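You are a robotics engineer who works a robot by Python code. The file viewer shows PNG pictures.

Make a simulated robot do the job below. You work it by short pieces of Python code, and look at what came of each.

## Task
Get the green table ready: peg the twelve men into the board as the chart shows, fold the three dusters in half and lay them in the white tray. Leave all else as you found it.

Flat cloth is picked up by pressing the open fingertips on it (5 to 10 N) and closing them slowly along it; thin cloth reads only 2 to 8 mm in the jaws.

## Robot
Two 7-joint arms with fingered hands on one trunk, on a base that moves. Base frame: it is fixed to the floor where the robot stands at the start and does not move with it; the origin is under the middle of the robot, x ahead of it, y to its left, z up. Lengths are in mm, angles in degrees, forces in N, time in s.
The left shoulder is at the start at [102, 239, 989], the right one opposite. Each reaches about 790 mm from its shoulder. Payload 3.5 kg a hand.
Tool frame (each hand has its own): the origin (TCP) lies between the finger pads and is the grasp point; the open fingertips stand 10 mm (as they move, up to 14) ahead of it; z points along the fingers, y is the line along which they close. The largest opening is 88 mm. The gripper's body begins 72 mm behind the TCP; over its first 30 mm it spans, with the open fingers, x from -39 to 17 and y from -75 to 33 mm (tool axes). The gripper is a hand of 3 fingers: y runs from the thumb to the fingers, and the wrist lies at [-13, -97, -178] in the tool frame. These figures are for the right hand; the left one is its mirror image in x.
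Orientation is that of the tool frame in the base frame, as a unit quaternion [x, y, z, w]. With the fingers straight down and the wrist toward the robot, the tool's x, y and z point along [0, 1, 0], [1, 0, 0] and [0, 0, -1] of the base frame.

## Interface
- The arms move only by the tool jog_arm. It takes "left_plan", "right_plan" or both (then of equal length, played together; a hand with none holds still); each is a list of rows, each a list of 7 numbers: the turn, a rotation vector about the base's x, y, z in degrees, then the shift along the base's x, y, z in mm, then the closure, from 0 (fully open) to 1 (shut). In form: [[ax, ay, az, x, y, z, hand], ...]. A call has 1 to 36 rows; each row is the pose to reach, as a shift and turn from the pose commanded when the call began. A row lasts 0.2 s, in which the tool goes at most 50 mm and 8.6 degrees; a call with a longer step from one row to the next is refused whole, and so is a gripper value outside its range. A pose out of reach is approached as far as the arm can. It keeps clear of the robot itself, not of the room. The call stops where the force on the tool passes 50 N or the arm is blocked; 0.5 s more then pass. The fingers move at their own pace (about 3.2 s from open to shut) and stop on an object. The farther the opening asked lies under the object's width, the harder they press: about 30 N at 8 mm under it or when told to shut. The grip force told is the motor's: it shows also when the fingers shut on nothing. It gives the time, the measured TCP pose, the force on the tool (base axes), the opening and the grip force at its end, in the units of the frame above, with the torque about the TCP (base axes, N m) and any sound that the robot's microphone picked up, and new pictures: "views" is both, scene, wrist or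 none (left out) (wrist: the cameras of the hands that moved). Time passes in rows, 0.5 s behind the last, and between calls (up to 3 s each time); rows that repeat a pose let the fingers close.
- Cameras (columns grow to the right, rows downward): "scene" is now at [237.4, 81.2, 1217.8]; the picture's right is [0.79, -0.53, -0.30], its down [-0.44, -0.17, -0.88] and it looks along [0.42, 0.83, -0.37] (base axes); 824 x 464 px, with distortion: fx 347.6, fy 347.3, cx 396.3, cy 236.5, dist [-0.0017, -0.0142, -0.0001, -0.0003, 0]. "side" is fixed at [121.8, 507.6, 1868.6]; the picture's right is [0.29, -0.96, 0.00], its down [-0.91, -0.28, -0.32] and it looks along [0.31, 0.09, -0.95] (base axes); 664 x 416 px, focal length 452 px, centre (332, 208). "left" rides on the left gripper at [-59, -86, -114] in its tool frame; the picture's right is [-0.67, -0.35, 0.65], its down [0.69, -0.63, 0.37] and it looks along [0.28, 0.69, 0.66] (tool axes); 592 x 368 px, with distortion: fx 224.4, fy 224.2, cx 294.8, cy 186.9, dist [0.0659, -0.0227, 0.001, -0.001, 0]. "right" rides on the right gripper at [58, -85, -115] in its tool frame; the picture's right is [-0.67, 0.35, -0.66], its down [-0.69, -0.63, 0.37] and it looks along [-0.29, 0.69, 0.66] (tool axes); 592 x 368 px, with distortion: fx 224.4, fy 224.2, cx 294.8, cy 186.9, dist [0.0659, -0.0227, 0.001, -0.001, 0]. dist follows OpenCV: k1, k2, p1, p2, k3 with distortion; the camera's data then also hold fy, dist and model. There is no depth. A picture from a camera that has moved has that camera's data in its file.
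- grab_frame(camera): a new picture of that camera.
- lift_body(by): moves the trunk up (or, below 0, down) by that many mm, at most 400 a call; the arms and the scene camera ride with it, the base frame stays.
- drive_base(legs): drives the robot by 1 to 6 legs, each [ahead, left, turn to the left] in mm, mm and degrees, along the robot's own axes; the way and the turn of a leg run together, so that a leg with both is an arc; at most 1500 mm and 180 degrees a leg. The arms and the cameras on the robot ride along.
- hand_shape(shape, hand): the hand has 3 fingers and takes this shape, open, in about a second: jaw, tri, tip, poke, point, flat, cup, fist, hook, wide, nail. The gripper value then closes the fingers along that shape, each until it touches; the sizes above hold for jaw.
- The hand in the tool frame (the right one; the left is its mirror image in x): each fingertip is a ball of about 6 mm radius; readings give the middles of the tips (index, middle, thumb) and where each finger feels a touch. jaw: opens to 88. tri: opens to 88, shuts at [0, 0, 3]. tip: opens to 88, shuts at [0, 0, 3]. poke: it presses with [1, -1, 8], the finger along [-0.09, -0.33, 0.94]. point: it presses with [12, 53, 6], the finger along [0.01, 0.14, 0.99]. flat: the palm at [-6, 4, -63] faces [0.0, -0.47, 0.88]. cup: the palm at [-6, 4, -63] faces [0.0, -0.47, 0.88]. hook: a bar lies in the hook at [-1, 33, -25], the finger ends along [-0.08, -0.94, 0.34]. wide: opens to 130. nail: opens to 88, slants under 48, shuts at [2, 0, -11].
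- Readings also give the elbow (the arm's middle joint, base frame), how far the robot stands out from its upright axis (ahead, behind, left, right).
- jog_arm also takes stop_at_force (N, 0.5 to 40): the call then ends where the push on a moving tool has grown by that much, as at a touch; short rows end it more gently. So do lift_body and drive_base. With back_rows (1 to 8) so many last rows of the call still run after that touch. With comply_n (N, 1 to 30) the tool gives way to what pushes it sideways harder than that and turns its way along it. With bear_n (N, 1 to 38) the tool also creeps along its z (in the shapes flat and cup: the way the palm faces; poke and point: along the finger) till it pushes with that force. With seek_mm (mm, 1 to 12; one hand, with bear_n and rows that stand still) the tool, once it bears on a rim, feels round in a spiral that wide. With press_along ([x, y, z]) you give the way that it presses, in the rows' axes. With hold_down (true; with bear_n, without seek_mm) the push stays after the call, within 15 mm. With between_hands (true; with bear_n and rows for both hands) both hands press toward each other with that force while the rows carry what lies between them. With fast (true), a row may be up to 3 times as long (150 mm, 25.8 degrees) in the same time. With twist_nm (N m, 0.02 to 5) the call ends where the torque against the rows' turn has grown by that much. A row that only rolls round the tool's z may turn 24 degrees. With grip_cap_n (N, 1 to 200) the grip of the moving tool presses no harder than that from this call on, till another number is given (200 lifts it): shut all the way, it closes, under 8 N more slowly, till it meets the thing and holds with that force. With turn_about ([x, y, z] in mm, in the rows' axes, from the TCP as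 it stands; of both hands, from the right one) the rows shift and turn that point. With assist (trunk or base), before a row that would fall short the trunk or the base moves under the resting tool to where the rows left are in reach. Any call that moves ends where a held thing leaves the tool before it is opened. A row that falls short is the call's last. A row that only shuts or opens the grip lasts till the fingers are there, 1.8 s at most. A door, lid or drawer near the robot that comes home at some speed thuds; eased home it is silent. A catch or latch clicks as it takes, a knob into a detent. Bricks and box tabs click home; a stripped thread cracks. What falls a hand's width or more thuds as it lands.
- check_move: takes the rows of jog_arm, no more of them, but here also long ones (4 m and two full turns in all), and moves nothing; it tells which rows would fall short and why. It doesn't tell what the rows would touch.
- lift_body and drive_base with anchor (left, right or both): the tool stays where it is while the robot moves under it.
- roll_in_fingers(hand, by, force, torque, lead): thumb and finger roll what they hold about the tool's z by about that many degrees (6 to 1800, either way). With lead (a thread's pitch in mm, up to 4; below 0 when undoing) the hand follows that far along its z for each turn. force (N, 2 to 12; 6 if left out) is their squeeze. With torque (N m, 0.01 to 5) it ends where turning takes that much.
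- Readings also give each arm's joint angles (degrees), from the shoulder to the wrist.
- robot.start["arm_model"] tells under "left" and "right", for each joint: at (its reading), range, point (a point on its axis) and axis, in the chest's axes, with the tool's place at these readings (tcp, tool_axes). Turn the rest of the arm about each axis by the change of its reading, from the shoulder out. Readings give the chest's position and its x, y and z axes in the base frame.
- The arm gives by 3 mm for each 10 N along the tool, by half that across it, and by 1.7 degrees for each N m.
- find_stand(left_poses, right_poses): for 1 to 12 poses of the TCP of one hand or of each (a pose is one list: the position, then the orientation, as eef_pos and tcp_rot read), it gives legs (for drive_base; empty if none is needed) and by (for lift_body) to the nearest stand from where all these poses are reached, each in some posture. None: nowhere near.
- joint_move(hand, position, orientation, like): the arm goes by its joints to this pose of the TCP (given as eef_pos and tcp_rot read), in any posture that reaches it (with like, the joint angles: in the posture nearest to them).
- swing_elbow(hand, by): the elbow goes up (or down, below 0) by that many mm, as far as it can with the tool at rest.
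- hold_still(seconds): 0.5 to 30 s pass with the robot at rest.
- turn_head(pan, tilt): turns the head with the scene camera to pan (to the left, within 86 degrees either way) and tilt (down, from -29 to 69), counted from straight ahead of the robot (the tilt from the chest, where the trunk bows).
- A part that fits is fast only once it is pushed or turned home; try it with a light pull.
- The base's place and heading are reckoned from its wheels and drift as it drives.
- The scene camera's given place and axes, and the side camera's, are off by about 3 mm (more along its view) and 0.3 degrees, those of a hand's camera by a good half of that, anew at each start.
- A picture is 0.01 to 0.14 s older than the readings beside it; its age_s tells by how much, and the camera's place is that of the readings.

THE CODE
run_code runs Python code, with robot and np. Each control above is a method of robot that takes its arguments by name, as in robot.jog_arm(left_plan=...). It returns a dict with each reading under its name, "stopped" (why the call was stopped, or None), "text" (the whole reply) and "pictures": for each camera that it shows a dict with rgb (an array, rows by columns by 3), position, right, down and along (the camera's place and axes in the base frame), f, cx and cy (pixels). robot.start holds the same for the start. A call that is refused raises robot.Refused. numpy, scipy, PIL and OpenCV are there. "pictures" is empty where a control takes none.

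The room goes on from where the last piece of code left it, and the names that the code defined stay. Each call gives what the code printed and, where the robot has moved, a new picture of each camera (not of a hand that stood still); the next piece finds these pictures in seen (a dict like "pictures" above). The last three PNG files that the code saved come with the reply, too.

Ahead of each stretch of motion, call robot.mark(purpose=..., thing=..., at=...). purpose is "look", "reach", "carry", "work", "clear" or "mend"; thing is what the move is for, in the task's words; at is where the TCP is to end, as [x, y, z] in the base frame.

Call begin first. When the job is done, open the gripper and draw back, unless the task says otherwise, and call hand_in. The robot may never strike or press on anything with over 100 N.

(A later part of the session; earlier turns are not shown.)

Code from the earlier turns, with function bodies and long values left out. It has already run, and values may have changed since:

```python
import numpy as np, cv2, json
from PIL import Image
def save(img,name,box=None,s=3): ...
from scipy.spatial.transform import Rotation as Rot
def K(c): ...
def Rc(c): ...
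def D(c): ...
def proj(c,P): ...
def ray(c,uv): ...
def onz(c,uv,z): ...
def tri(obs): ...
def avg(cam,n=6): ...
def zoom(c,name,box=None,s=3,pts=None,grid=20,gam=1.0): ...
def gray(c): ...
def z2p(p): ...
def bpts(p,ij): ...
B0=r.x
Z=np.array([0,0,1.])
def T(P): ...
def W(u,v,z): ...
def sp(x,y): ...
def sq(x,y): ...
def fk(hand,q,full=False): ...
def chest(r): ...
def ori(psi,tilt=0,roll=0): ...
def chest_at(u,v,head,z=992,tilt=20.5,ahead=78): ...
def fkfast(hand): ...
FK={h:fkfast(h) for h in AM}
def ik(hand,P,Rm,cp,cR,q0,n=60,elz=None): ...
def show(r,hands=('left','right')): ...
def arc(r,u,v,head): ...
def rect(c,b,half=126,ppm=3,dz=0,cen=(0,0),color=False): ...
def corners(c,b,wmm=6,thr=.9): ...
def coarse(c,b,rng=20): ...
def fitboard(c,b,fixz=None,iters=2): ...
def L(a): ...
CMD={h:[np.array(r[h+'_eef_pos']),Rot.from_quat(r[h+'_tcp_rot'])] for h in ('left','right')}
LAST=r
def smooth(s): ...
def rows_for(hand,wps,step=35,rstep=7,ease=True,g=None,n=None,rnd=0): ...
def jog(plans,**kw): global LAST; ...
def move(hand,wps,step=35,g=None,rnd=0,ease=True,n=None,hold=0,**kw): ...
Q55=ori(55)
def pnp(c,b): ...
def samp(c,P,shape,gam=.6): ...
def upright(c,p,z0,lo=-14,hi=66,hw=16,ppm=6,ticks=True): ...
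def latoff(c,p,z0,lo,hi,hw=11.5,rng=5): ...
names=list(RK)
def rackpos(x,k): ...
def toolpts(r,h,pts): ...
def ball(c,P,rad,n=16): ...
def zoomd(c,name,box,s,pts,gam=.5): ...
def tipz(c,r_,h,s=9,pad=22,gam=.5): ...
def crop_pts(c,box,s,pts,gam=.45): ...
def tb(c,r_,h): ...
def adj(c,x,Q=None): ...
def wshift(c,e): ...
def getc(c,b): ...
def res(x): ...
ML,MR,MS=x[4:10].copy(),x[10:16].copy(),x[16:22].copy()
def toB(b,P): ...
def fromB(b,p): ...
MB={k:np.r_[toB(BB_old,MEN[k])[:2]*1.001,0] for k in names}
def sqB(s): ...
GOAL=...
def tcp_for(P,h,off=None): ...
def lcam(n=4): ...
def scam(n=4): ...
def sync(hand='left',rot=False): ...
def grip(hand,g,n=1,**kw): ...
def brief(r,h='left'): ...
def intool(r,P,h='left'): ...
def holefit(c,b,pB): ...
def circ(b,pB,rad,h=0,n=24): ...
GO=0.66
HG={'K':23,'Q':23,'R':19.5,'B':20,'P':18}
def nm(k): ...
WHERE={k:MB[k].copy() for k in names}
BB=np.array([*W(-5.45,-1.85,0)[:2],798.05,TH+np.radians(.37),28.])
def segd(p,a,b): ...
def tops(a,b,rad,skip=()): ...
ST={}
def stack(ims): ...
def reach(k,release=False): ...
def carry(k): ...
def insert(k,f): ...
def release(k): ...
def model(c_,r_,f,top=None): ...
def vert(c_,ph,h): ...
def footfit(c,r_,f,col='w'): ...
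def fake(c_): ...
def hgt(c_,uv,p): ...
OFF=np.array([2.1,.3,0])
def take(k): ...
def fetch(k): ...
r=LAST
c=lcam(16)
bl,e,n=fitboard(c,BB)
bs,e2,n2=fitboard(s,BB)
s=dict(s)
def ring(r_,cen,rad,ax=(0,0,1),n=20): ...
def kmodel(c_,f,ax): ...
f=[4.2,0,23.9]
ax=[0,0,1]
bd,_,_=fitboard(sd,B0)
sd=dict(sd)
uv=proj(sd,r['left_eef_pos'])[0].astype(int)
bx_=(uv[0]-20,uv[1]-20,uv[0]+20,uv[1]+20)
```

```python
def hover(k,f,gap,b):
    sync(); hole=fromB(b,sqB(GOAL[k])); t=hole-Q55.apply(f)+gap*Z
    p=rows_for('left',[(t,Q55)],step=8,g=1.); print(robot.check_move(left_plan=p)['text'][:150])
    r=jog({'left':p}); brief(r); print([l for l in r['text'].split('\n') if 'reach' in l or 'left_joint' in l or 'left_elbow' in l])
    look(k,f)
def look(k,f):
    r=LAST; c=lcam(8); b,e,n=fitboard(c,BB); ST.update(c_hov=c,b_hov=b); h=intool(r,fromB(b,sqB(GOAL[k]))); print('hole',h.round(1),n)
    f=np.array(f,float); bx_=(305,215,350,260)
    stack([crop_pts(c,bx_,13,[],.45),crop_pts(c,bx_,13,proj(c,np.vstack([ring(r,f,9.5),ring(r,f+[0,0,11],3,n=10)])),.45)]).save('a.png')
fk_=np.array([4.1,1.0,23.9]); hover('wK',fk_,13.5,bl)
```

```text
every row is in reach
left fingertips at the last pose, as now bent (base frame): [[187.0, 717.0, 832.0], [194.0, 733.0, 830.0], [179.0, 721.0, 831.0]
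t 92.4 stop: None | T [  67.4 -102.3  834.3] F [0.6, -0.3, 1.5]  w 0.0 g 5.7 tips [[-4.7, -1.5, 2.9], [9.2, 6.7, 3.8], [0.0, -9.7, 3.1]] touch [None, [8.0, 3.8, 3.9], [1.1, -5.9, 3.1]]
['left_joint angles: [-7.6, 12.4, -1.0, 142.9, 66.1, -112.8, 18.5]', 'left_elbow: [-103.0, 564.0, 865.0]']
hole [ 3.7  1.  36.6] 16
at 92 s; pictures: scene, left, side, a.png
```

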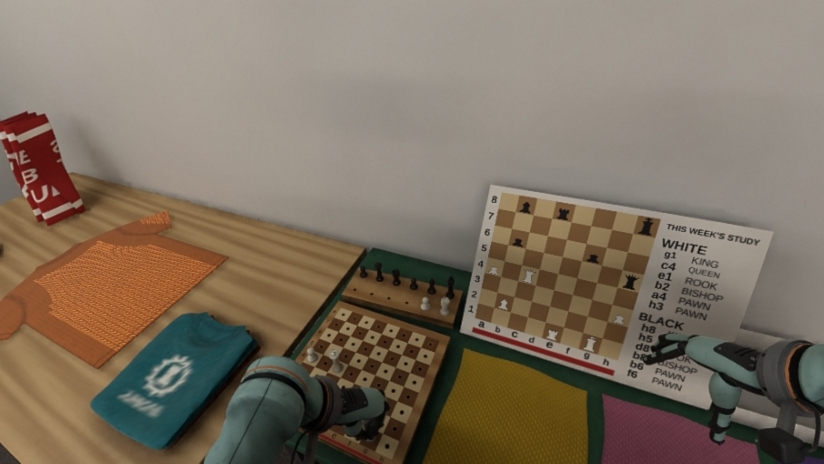

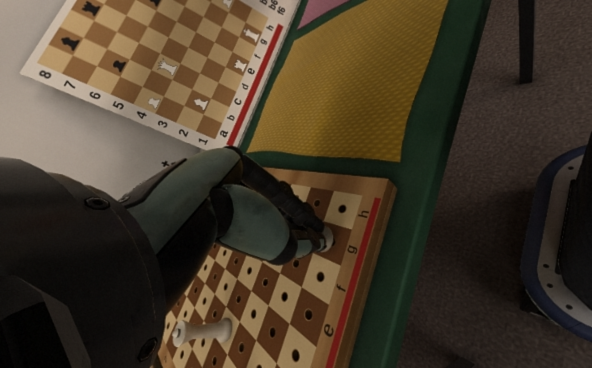

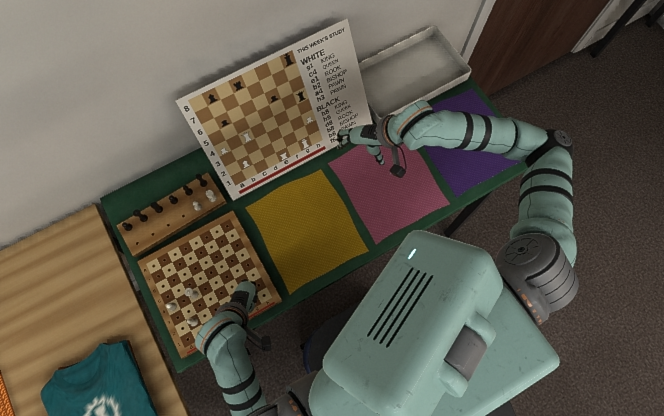

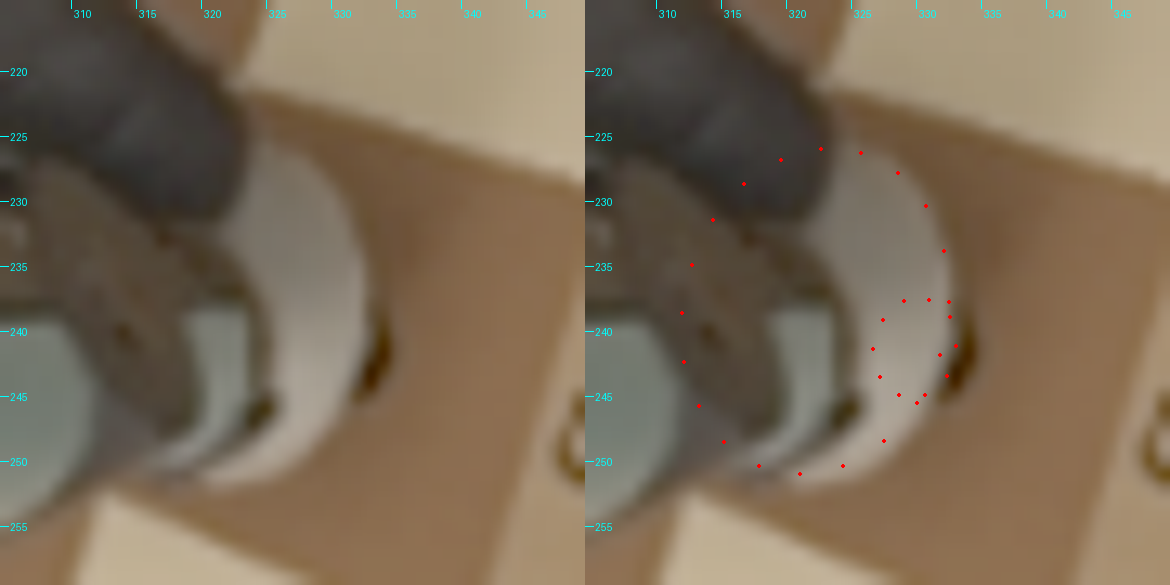

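```python
def insert(k,f,F=6):
    sync(); hole=fromB(ST['b_hov'],sqB(GOAL[k])); t=hole-Q55.apply(f); a=CMD['left'][0]; g0=a[2]-t[2]
    zs=[z for z in (13,10.5,8,5,2.5,0,-1.5,-2.5) if z<g0-.3]
    p=[L(np.r_[0,0,0,t[:2]-a[:2],t[2]+z-a[2],1]) for z in zs]
    r=jog({'left':p},stop_at_force=F); brief(r)
    c=lcam(4); b,e,n=fitboard(c,BB); h=intool(r,fromB(b,sqB(GOAL[k]))); print('  hole in tool',h.round(1),'foot',np.round(f,1),'board',T(b[:3])[0].round(1),n)
    ST.update(c_in=c,b_in=b); gap=h[2]-f[2]
    ST['im_in']=crop_pts(c,(280,200,350,260),8,proj(c,circ(b,sqB(GOAL[k]),9.5)),.5)
    return gap
gap=insert('wK',np.array([4.0,.9,23.9])); print(gap); Image.fromarray(ST['im_in']).save('a.png')
```

```text
t 94.3 stop: None | T [  67.5 -102.7  820. ] F [3.3, 2.2, 3.5]  w 0.0 g 8.1 tips [[-4.4, -3.6, 1.0], [9.5, 6.3, 3.1], [0.3, -10.6, 3.1]] touch [None, [6.5, 4.2, 5.3], [-0.1, -6.8, 2.3]]
  hole in tool [ 4.1  1.2 22.3] foot [ 4.   0.9 23.9] board [ -5.9  -1.9 797.7] 12
-1.6338004572959228
at 94 s; pictures: scene, left, side, a.png
```

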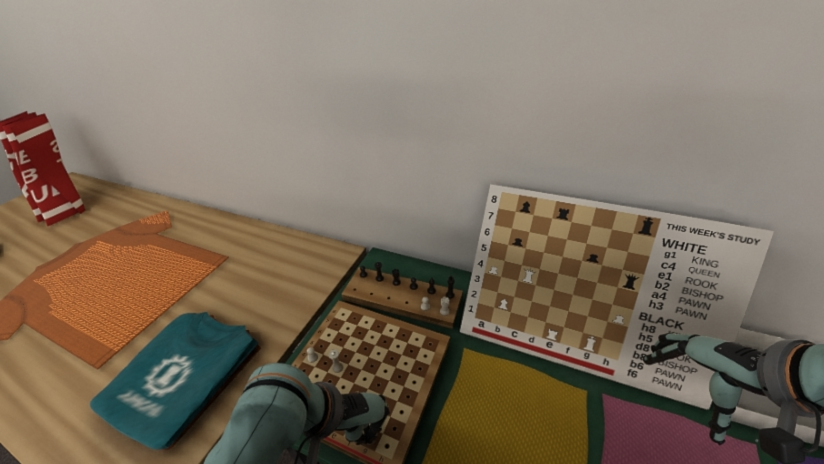

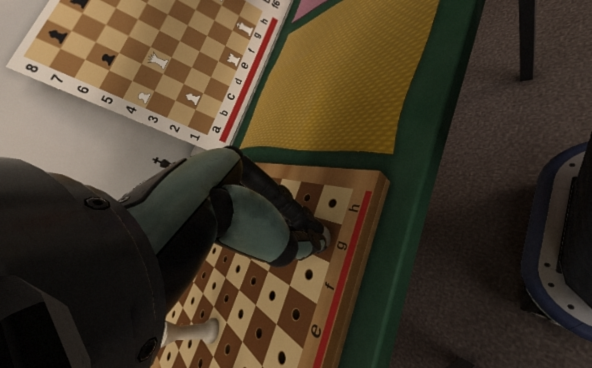

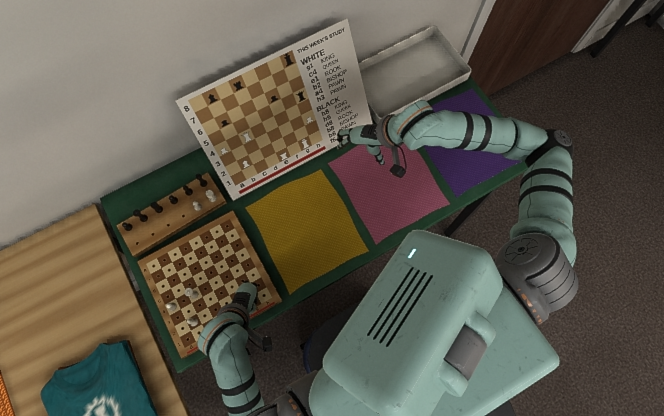

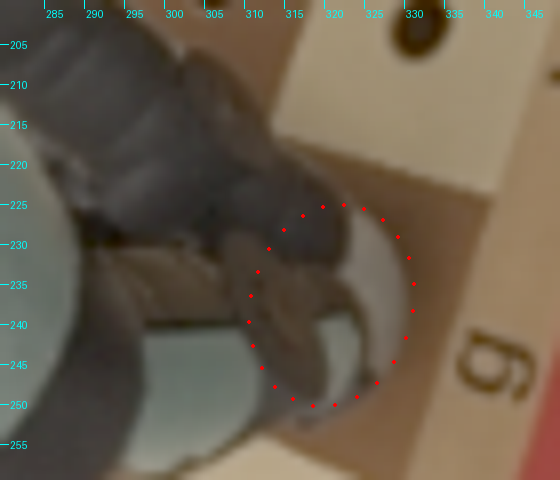

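```python
r=LAST; cp,cR=chest(r); q=np.array(r['left_joint angles']); a=np.array(r['left_eef_pos'])
p_,A_,_,_=FK['left'](q); dFK=a-(cp+cR@p_); print(dFK)
for psi in (55,40,25):
    for dz in (0,35,70):
        o=[]
        for elz in (870,1000,1100):
            q2,e,el=ik('left',a+dz*Z-dFK,ori(psi).as_matrix(),cp,cR,q,elz=elz,n=120); o.append((round(q2[3]),round(e,1),round(el[2])))
        print(psi,dz,o)
for a_ in (0,-15,-30):
    print(a_,robot.check_move(left_plan=[[0,0,a_*s,0,0,62*s,1] for s in (.2,.4,.6,.8,1)])['text'][:300])
```

```text
[ 1.008  2.638 -1.779]
55 0 [(141, np.float64(0.0), 888), (142, np.float64(0.0), 1003), (143, np.float64(0.3), 1084)]
55 35 [(143, np.float64(18.4), 890), (143, np.float64(25.8), 1004), (143, np.float64(36.4), 1088)]
55 70 [(143, np.float64(42.7), 896), (143, np.float64(52.4), 1005), (143, np.float64(63.9), 1092)]
40 0 [(138, np.float64(0.0), 891), (138, np.float64(0.0), 1006), (139, np.float64(0.0), 1091)]
40 35 [(142, np.float64(0.0), 895), (142, np.float64(0.0), 1008), (143, np.float64(2.5), 1097)]
40 70 [(143, np.float64(14.8), 902), (143, np.float64(19.4), 1010), (143, np.float64(27.5), 1099)]
25 0 [(133, np.float64(0.0), 895), (134, np.float64(0.0), 1008), (135, np.float64(0.0), 1096)]
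25 35 [(137, np.float64(0.0), 901), (138, np.float64(0.0), 1010), (139, np.float64(0.0), 1100)]
25 70 [(141, np.float64(0.0), 909), (141, np.float64(0.0), 1012), (142, np.float64(0.0), 1103)]
0 left hand would fall short: row 3, 4, 5 (row 3: joint 4 at its end (1 is at the shoulder); short by 13.0 mm and 0.0 degrees; another posture of the arm reaches the last pose; with assist the robot looks for a place from which the rows are in reach)
left fingertips at the last pose, as now bent (base
-15 every row is in reach
left fingertips at the last pose, as now bent (base frame): [[185.0, 717.0, 880.0], [196.0, 732.0, 878.0], [178.0, 723.0, 878.0]]
-30 every row is in reach
left fingertips at the last pose, as now bent (base frame): [[184.0, 718.0, 880.0], [198.0, 730.0, 878.0], [179.0, 725.0, 878.0]]
at 94 s; pictures: scene, side
```

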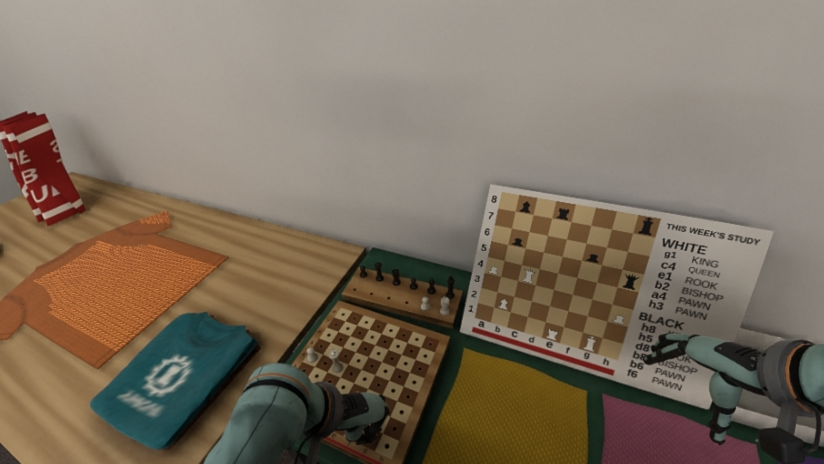

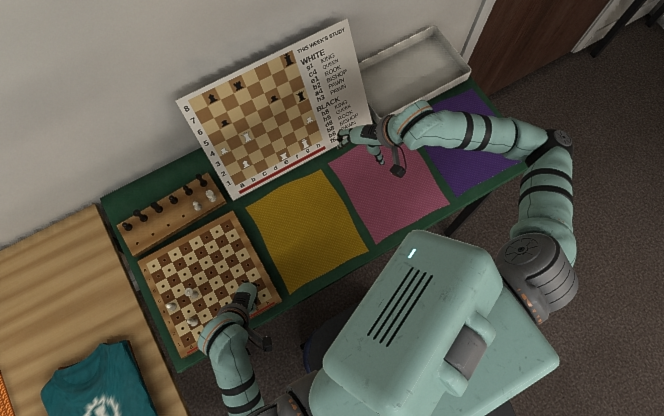

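```python
release('wK')
sync(); a=CMD['left'][0].copy()
robot.mark(purpose='clear',thing='white king',at=L(a+64*Z))
r=move('left',[(a+20*Z,ori(46)),(a+64*Z,ori(30))],step=22); brief(r); print([l for l in r['text'].split('\n') if 'reach' in l or 'left_joint' in l or 'left_elbow' in l])
r=robot.swing_elbow(hand='left',by=170); LAST=r; brief(r); print(r['left_elbow'],r['left_joint angles'])
PSI={k:55 for k in names}; PSI.update(wR=40,wP2=40,bK=72)
OFF=np.array([1.3,.3,0])
def Qk(k): return ori(PSI[k])
def warn(r):
    w=[l for l in r['text'].split('\n') if 'reach' in l]
    if w: print(w)
    print('   elbow',T(r['left_elbow'])[0].round(),'q',np.round(r['left_joint angles']))
def reach(k):
    sync(); a=CMD['left'][0].copy(); Q=Qk(k); p=fromB(BB,MB[k]); t=p-Q.apply(OFF)+HG[k[1]]*Z
    zt=max(BB[2]+tops(a,t,52)+30,a[2])
    wps=[(np.r_[a[:2],zt],None),(np.r_[t[:2],zt],Q),(t+13*Z,Q)]
    robot.mark(purpose='reach',thing=nm(k),at=L(t))
    r=move('left',wps if zt>a[2]+1 else wps[1:],step=30,rnd=18,g=GO); brief(r); warn(r)
    c=lcam(4); b,e,n=fitboard(c,BB,fixz=BB[2]); f=intool(r,fromB(b,MB[k])); fr=footfit(c,r,f,k[0])[0]
    hs=[(j,holefit(c,b,MB[j])[0].round(1)) for j in names if not np.allclose(WHERE[j],MB[j]) and np.linalg.norm(MB[j]-MB[k])<95 and MB[j][0]>MB[k][0]-5]
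    print('  man in tool',f.round(1),'by BB',intool(r,p).round(1),'rim',fr.round(1),'board',T(b[:3])[0].round(1),n,hs)
    ST.update(k=k,c_pre=c,f=f,b=b,r_pre=r); return f
f=reach('wR'); c=ST['c_pre']
Image.fromarray(crop_pts(c,(265,185,365,275),8,proj(c,np.vstack([circ(ST['b'],MB['wR'],9.5),circ(ST['b'],MB['wR'],8,34)])),.5)).save('a.png')
```

```text
t 97.7 stop: None | T [  66.7 -103.1  882.8] F [-1.3, -0.5, 1.0]  w 30.6 g 0.1 tips [[-4.5, 21.2, 3.6], [8.7, 20.4, 2.6], [0.0, -21.8, 2.1]] touch None
['left_joint angles: [3.9, 32.9, 0.6, 141.7, 98.2, -116.3, 18.8]', 'left_elbow: [-129.0, 682.0, 901.0]']
t 99.0 stop: None | T [  66.9 -102.7  882.9] F [0.5, 0.3, 2.2]  w 30.6 g 0.0 tips [[-4.5, 21.2, 3.6], [8.7, 20.4, 2.6], [0.0, -21.8, 2.1]] touch None
[-186.0, 798.0, 1072.0] [14.8, 75.4, -25.6, 142.5, 82.9, -63.5, 18.8]
t 102.4 stop: None | T [ 93.2 180.6 829.6] F [0.0, -0.4, 1.2]  w 30.6 g 0.2 tips [[-4.5, 21.2, 3.6], [8.7, 20.4, 2.6], [0.0, -21.8, 2.1]] touch None
   elbow [-120. -130. 1014.] q [ 52.  41. -39.  76.  89. -68.  -3.]
  man in tool [ 0.4 -0.1 31.5] by BB [ 1.5 -0.6 31.5] rim [ 0.1  0.1 31.5] board [ -5.4  -1.8 798. ] 1 []
at 102 s; pictures: scene, left, side, a.png
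```

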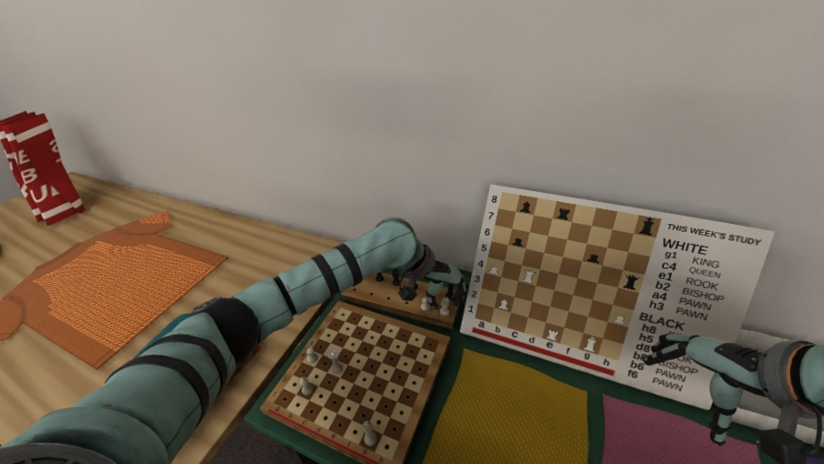

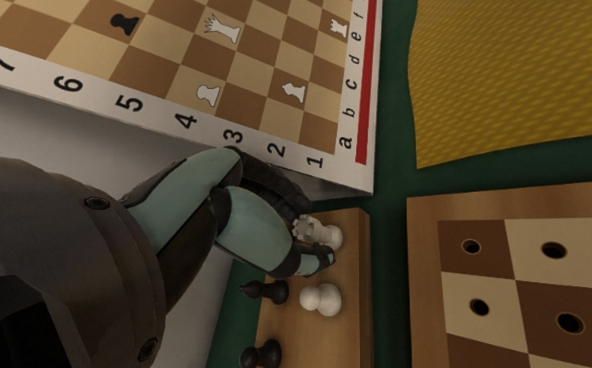

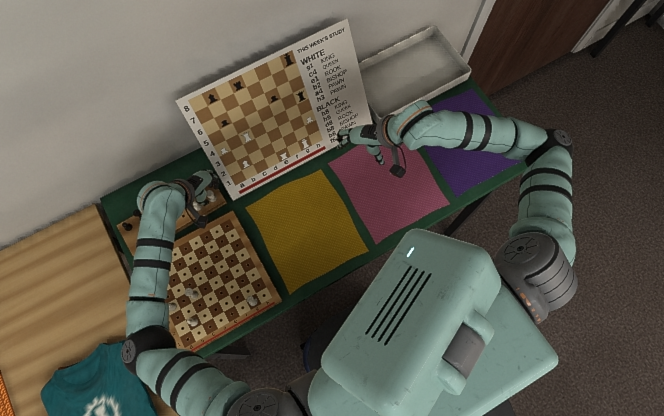

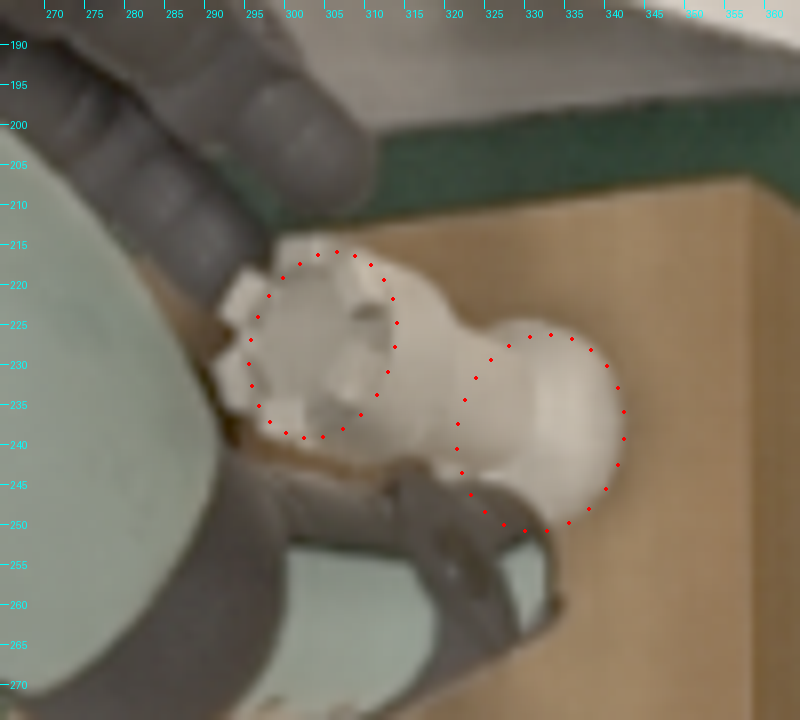

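```python
def take(k,f,cap=8):
    sync(); Q=Qk(k); a=CMD['left'][0].copy(); p=toolpts(LAST,'left',f); p[2]=BB[2]; t=p-Q.apply(OFF)+(HG[k[1]]+.5)*Z; d=t-a
    rows=[L(np.r_[0,0,0,d[:2]*s1,d[2]*s2,GO]) for s1,s2 in ((.7,.4),(1,.8),(1,1))]+[L(np.r_[0,0,0,d,1])]*2
    r=jog({'left':rows},grip_cap_n=cap); brief(r)
    c=lcam(4); f=intool(r,p); fr=footfit(c,r,f,k[0])[0]; ST.update(c_post=c,r_post=r,foot=f,fp=fr); print('  foot by pre-grip place',f.round(1),'rim',fr.round(1))
    return r.get('left_touch') is not None and r['left_grip_width']<15
def carry(k):
    sync(); Q=Qk(k); a=CMD['left'][0].copy(); f=ST['fp'].copy(); ST['f2']=f
    hole=fromB(BB,sqB(GOAL[k])); t=hole-Q.apply(f)
    zt=BB[2]+max(tops(a,t,32,(k,))+f[2]+22,tops(a,t,55,(k,))+22,f[2]+32)
    robot.mark(purpose='carry',thing=nm(k)+' to '+GOAL[k],at=L(t))
    p=[[0,0,0,0,0,3,1]]+rows_for('left',[(a+16*Z,Q),(np.r_[a[:2],zt],Q),(np.r_[t[:2],zt],Q),(t+15.5*Z,Q)],step=28,rnd=15,g=1.)
    ck=robot.check_move(left_plan=p)['text']
    if not ck.startswith('every'): print(ck[:300]); return
    r=jog({'left':p}); brief(r); warn(r)
    c=lcam(8); b,e,n=fitboard(c,BB); h=intool(r,fromB(b,sqB(GOAL[k]))); fh=footfit(c,r,f,k[0])[0]
    print('  hole in tool',h.round(1),'foot',f.round(1),'rim now',fh.round(1),'board',T(b[:3])[0].round(1),n); ST.update(c_hov=c,b_hov=b,fh=fh)
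    bx=(280,200,350,260); gm=.5 if k[0]=='w' else .35
    def rg(r_,f_): return ring(r_,f_,9.5)
    top=stack([crop_pts(ST['c_pre'],bx,9,[],gm),crop_pts(ST['c_post'],bx,9,proj(ST['c_post'],rg(ST['r_post'],ST['fp'])),gm)])
    bot=stack([crop_pts(c,bx,9,[],gm),crop_pts(c,bx,9,proj(c,rg(r,fh)),gm)])
    Image.fromarray(np.vstack([top,bot])).save('a.png')
def insert(k,f,F=6):
    f=np.array(f,float); sync(); hole=fromB(ST['b_hov'],sqB(GOAL[k])); t=hole-Rot.from_quat(LAST['left_tcp_rot']).apply(f); a=CMD['left'][0]; g0=a[2]-t[2]
    zs=[z for z in (13.5,12,10,7.5,5,2.5,0,-1.5,-2.5) if z<g0-.3]
    p=[L(np.r_[0,0,0,t[:2]-a[:2],t[2]+z-a[2],1]) for z in zs]
    r=jog({'left':p},stop_at_force=F); brief(r)
    c=lcam(4); b,e,n=fitboard(c,BB); h=intool(r,fromB(b,sqB(GOAL[k]))); print('  hole in tool',h.round(1),'foot',np.round(f,1),'board',T(b[:3])[0].round(1),n)
    ST.update(c_in=c,b_in=b); gap=h[2]-f[2]
    Image.fromarray(crop_pts(c,(280,200,350,260),8,proj(c,circ(b,sqB(GOAL[k]),9.5)),.5 if k[0]=='w' else .35)).save('in.png')
    return gap
if take('wR',[0.1,.3,31.5]): carry('wR')
```

```text
t 105.3 stop: None | T [ 93.5 179.4 819. ] F [1.3, -1.1, 1.9] [1.34, -1.15, 2.08] w 5.1 g 6.2 tips [[-5.4, 8.6, 4.1], [9.0, 5.8, 3.0], [-0.1, -10.6, 2.5]] touch [[-2.9, 5.4, 2.9], [6.5, 3.8, 3.1], [0.2, -5.9, 1.7]]
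  foot by pre-grip place [ 1.   0.8 20.9] rim [ 1.8  1.4 20.9]
t 109.7 stop: None | T [   9.6 -102.5  833.7] F [2.2, -0.3, 1.6]  w 5.1 g 7.7 tips [[-5.0, 7.1, 3.4], [9.0, 5.8, 3.0], [-0.9, -10.1, 2.1]] touch [[-3.0, 4.8, 3.0], [6.4, 3.7, 3.6], [-0.1, -6.4, 2.1]]
   elbow [-269. -354. 1083.] q [ -2.  78. -20. 136.  74. -49.  12.]
  hole in tool [ 2.   1.9 36.4] foot [ 1.8  1.4 20.9] rim now [ 1.6  0.9 20.9] board [ -5.   -2.2 797.2] 17
at 110 s; pictures: scene, left, side, a.png
```

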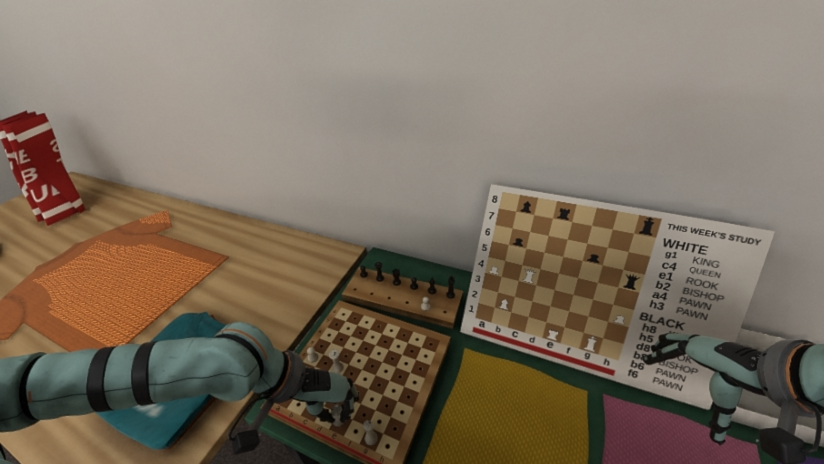

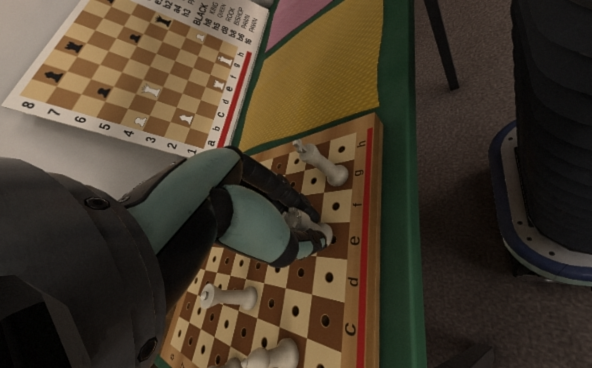

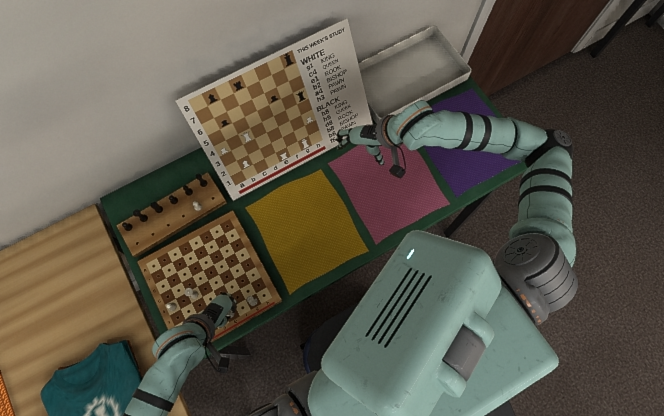

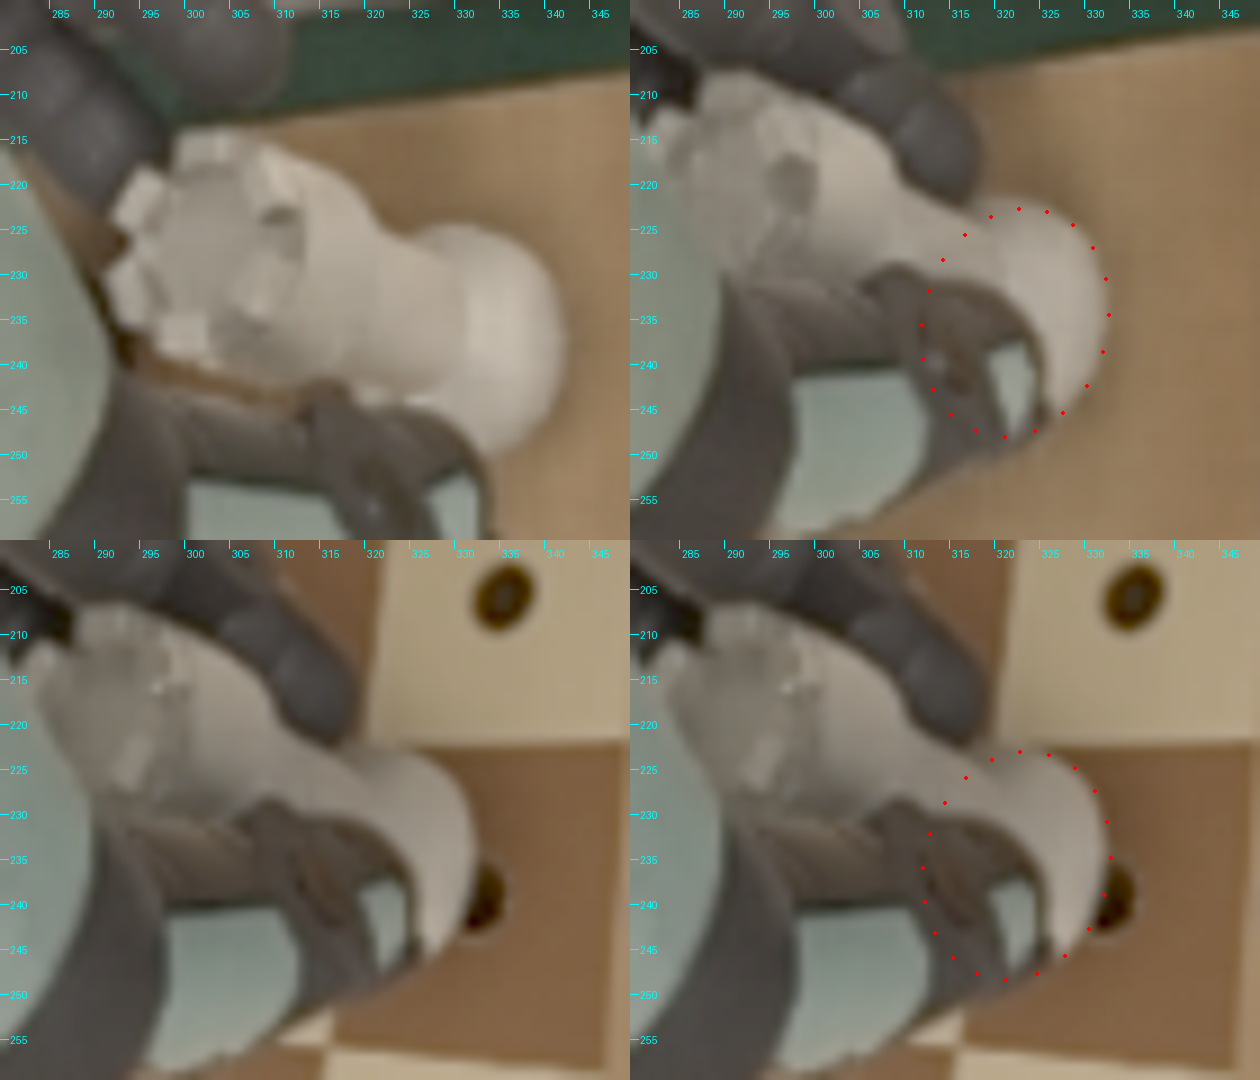

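```python
def reach(k):
    sync(); a=CMD['left'][0].copy(); Q=Qk(k); p=fromB(BB,MB[k]); t=p-Q.apply(OFF)+HG[k[1]]*Z
    zt=max(BB[2]+tops(a,t,50)+30,a[2])
    wps=[(np.r_[a[:2],zt],None),(np.r_[t[:2],zt],Q),(t+13*Z,Q)]
    pl=rows_for('left',wps if zt>a[2]+1 else wps[1:],step=30,rnd=18,g=GO)
    ck=robot.check_move(left_plan=pl)['text']
    if not ck.startswith('every'): print(ck[:300]); return
    robot.mark(purpose='reach',thing=nm(k),at=L(t))
    r=jog({'left':pl}); brief(r); warn(r)
    c=lcam(6); f=intool(r,p); fr=footfit(c,r,f,k[0])[0]
    hs=[(j,holefit(c,BB,MB[j])[0].round(1)) for j in names if not np.allclose(WHERE[j],MB[j]) and np.linalg.norm(MB[j]-MB[k])<70]
    print('  man in tool by BB',f.round(1),'rim',fr.round(1),hs)
    ST.update(k=k,c_pre=c,f=f,fr=fr,r_pre=r)
    Image.fromarray(crop_pts(c,(275,195,355,265),10,proj(c,np.vstack([ring(r,fr,9.5),toolpts(r,'left',[fr-[0,0,h] for h in (0,23,45)])])),.5 if k[0]=='w' else .35)).save('pre.png')
    return fr
gap=insert('wR',[1.8,1.1,20.9]); print(gap)
if gap<1.2:
    release('wR'); reach('wP2')
```

```text
t 112.0 stop: None | T [   9.6 -102.   817.7] F [-1.0, -0.6, 4.2]  w 5.1 g 8.4 tips [[-4.9, 7.0, 3.1], [10.6, 6.1, 3.2], [-1.0, -11.2, 2.7]] touch [[-1.7, 3.9, 2.9], [6.2, 3.4, 5.8], [0.2, -4.9, 1.5]]
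  hole in tool [ 1.4  1.3 20.2] foot [ 1.8  1.1 20.9] board [ -5.   -2.4 797.5] 15
-0.6693016825553606
t 117.2 stop: None | T [ 50.9 177.3 837.1] F [2.0, -1.3, 1.7]  w 28.6 g 0.0 tips [[-4.5, 20.4, 3.3], [9.3, 20.1, 2.7], [0.6, -22.0, 3.5]] touch None
   elbow [-142. -142. 1022.] q [ 50.  46. -37.  76.  95. -69.  -8.]
  man in tool by BB [ 1.9  0.3 39. ] rim [ 0.3  0.8 39. ] [('wK', array([ 1.3, -1.1])), ('wR', array([ 1.1, -0.6]))]
at 117 s; pictures: scene, left, side, in.png, pre.png
```

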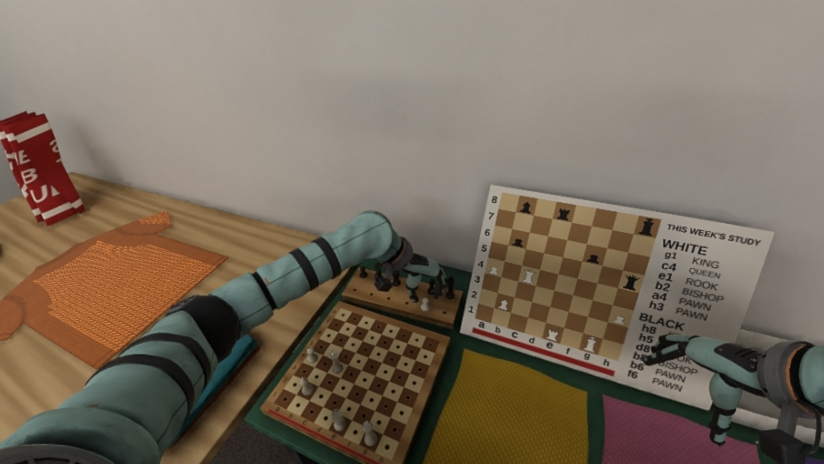

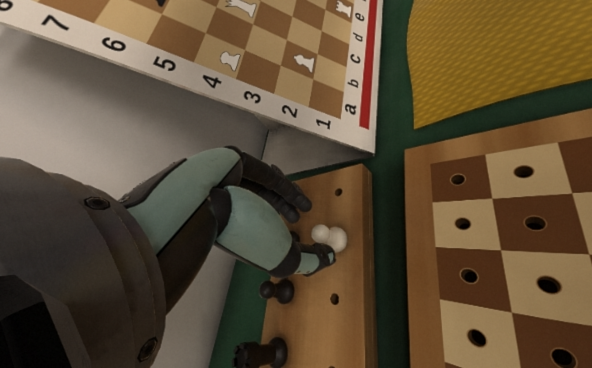

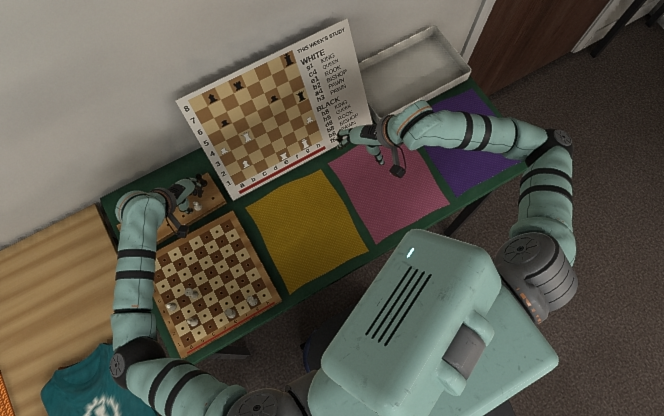

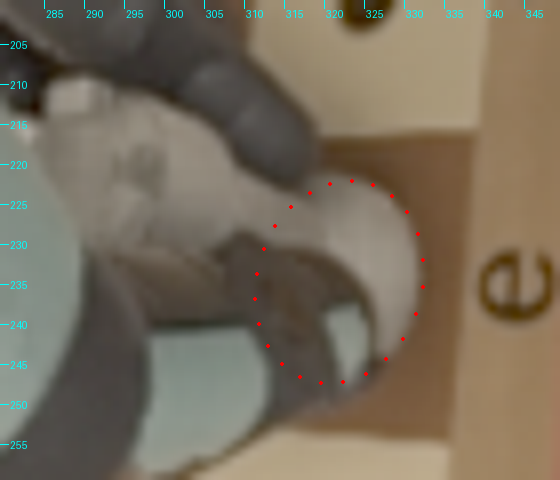

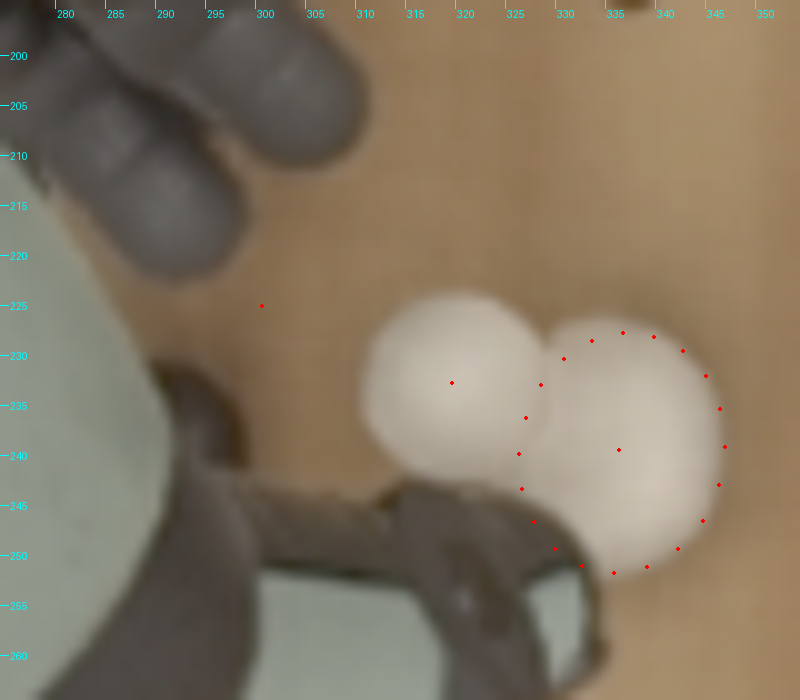

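```python
HG['P']=25.3
if take('wP2',ST['fr']): carry('wP2')
```

```text
t 119.9 stop: None | T [ 51.9 177.1 824. ] F [-0.7, 0.5, 1.7] [-0.72, 0.4, 1.79] w 3.1 g 5.6 tips [[-5.6, 6.7, 4.5], [9.0, 7.4, 4.4], [0.2, -9.8, 2.8]] touch [[-3.0, 5.0, 2.3], [6.9, 4.5, 2.9], [1.4, -5.2, 1.7]]
  foot by pre-grip place [ 1.   0.1 25.9] rim [ 2.2  2.3 25.9]
t 123.4 stop: None | T [ 92.7 -47.3 839.8] F [1.0, -0.2, 1.0]  w 1.7 g 8.5 tips [[-4.4, 6.4, 3.4], [9.3, 8.0, 2.5], [1.0, -8.9, 3.4]] touch [[-2.3, 4.1, 2.0], [7.2, 4.6, 1.5], [1.1, -5.2, 2.3]]
   elbow [-226. -264. 1016.] q [ 24.  63. -36. 132.  70. -68.  31.]
  hole in tool [ 2.8  2.8 42.3] foot [ 2.2  2.3 25.9] rim now [ 4.6  3.1 25.9] board [ -5.2  -2.4 797.4] 16
at 123 s; pictures: scene, left, side, a.png
```

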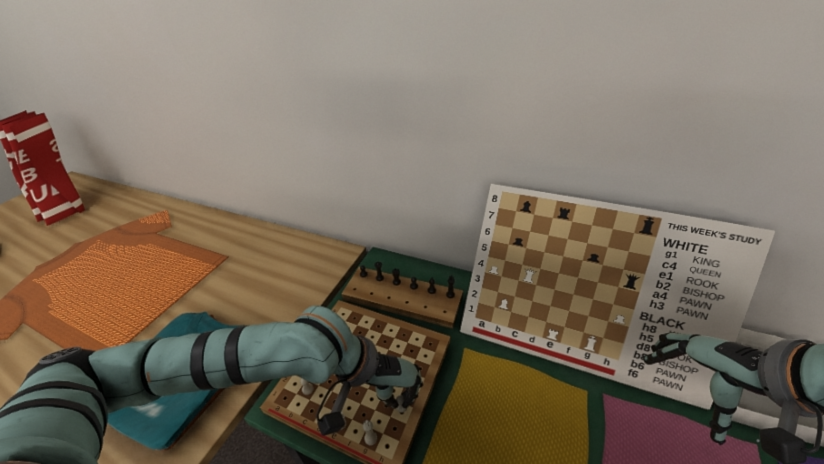

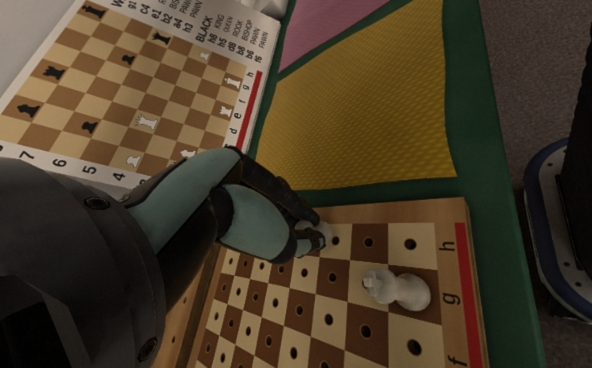

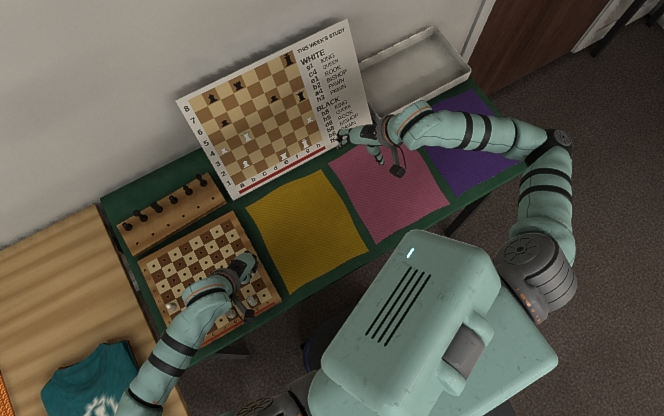

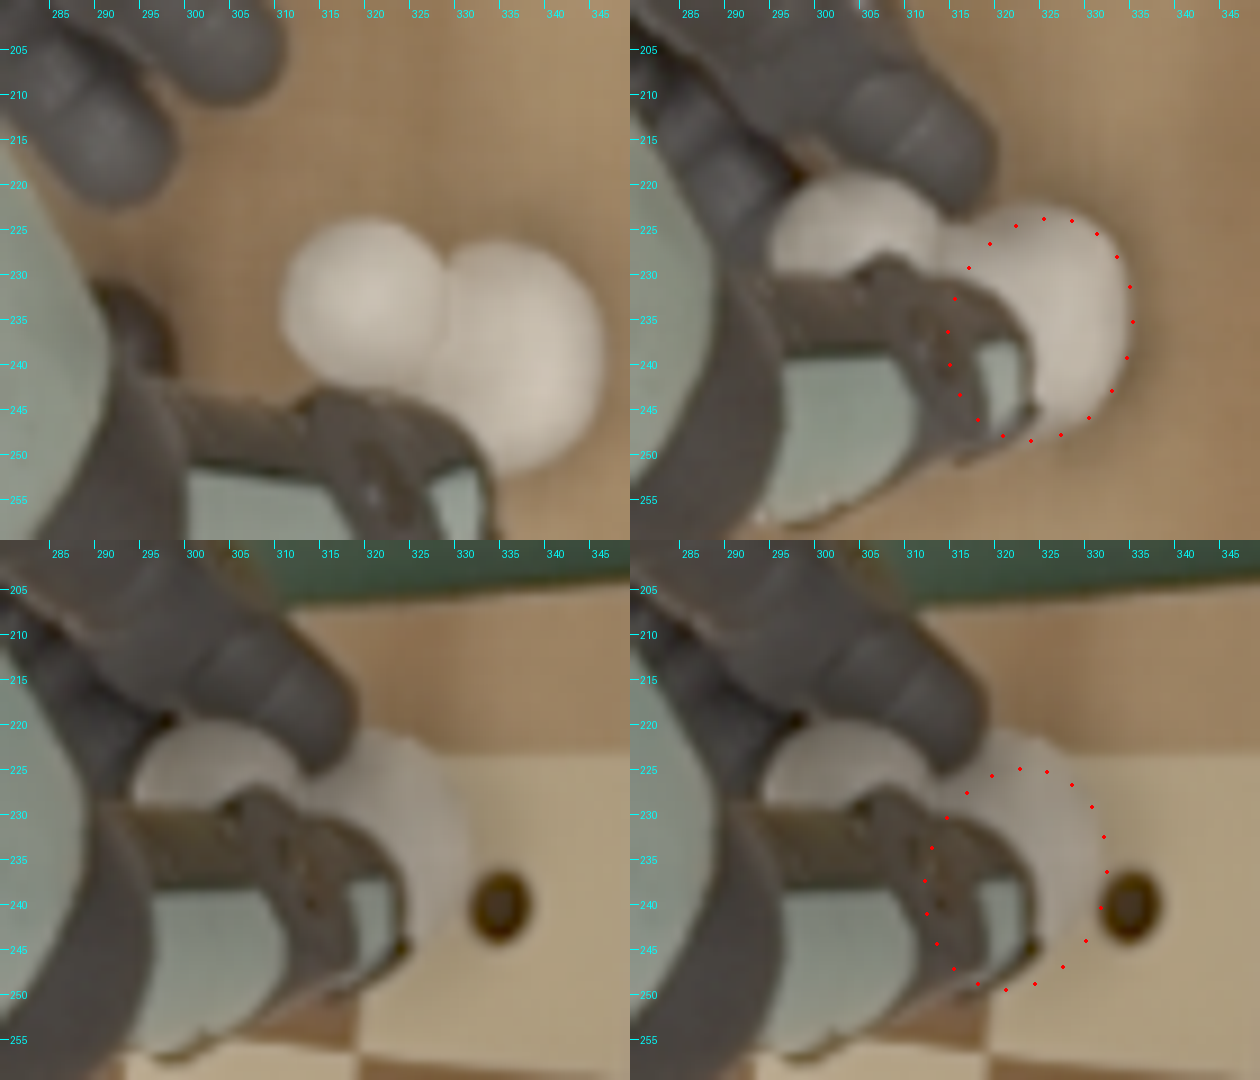

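```python
r=LAST; c=lcam(16); s=scam(16); rc=adj(avg('right',12),MR); bl,e,n=fitboard(c,BB); bs,_,_=fitboard(s,BB); s=dict(s); s['position']=s['position']+(bl[:3]-bs[:3])
def onzt(c_,r_,uv,z):
    o=intool(r_,c_['position']); d=Rot.from_quat(r_['left_tcp_rot']).inv().apply(ray(c_,uv)[0]); return o+d*(z-o[2])/d[2]
for z in (1,2,3,4): print(onzt(c,r,(304.0,229.3),z))
print('in rack',onzt(ST['c_post'],ST['r_post'],(305.0,228.5),2.9))
def pmodel(c_,head,tx,ty,r_=None):
    r_=r_ or LAST; ax=np.array([np.tan(np.radians(tx)),np.tan(np.radians(ty)),1]); ax/=np.linalg.norm(ax); head=np.array(head,float)
    return np.vstack([ball(c_,toolpts(r_,'left',head),6.6),proj(c_,np.vstack([ring(r_,head+23*ax,9.7,ax),ring(r_,head+20*ax,9.7,ax),ring(r_,head+34*ax,3,ax,8)]))])
hd=onzt(c,r,(304.0,229.3),2.5); bx_=(288,210,343,255)
im=c['rgb'].astype(float); ch=np.log(im[...,0]+6)-np.log(im[...,2]+6); cc=dict(c); cc['rgb']=np.dstack([np.clip((ch-.15)*450,0,255)]*3).astype(np.uint8)
Image.fromarray(np.vstack([np.hstack([crop_pts(c,bx_,11,[],.5),crop_pts(c,bx_,11,pmodel(c,hd,2,12),.5)]),np.hstack([crop_pts(cc,bx_,11,[],1),crop_pts(cc,bx_,11,pmodel(c,hd,2,12),1)])])).save('a.png')
uv=proj(s,r['left_eef_pos'])[0].astype(int); bx_=(uv[0]-20,uv[1]-16,uv[0]+20,uv[1]+24)
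stack([crop_pts(s,bx_,15,[],.4),crop_pts(s,bx_,15,pmodel(s,hd,2,12),.4)]).save('b.png')
print(proj(rc,r['left_eef_pos']))
```

```text
[3.067 1.616 1.   ]
[3.575 2.359 2.   ]
[4.084 3.101 3.   ]
[4.593 3.843 4.   ]
in rack [3.063 3.051 2.9  ]
[[ 24.454 -49.77 ]]
at 123 s; pictures: a.png, b.png
```

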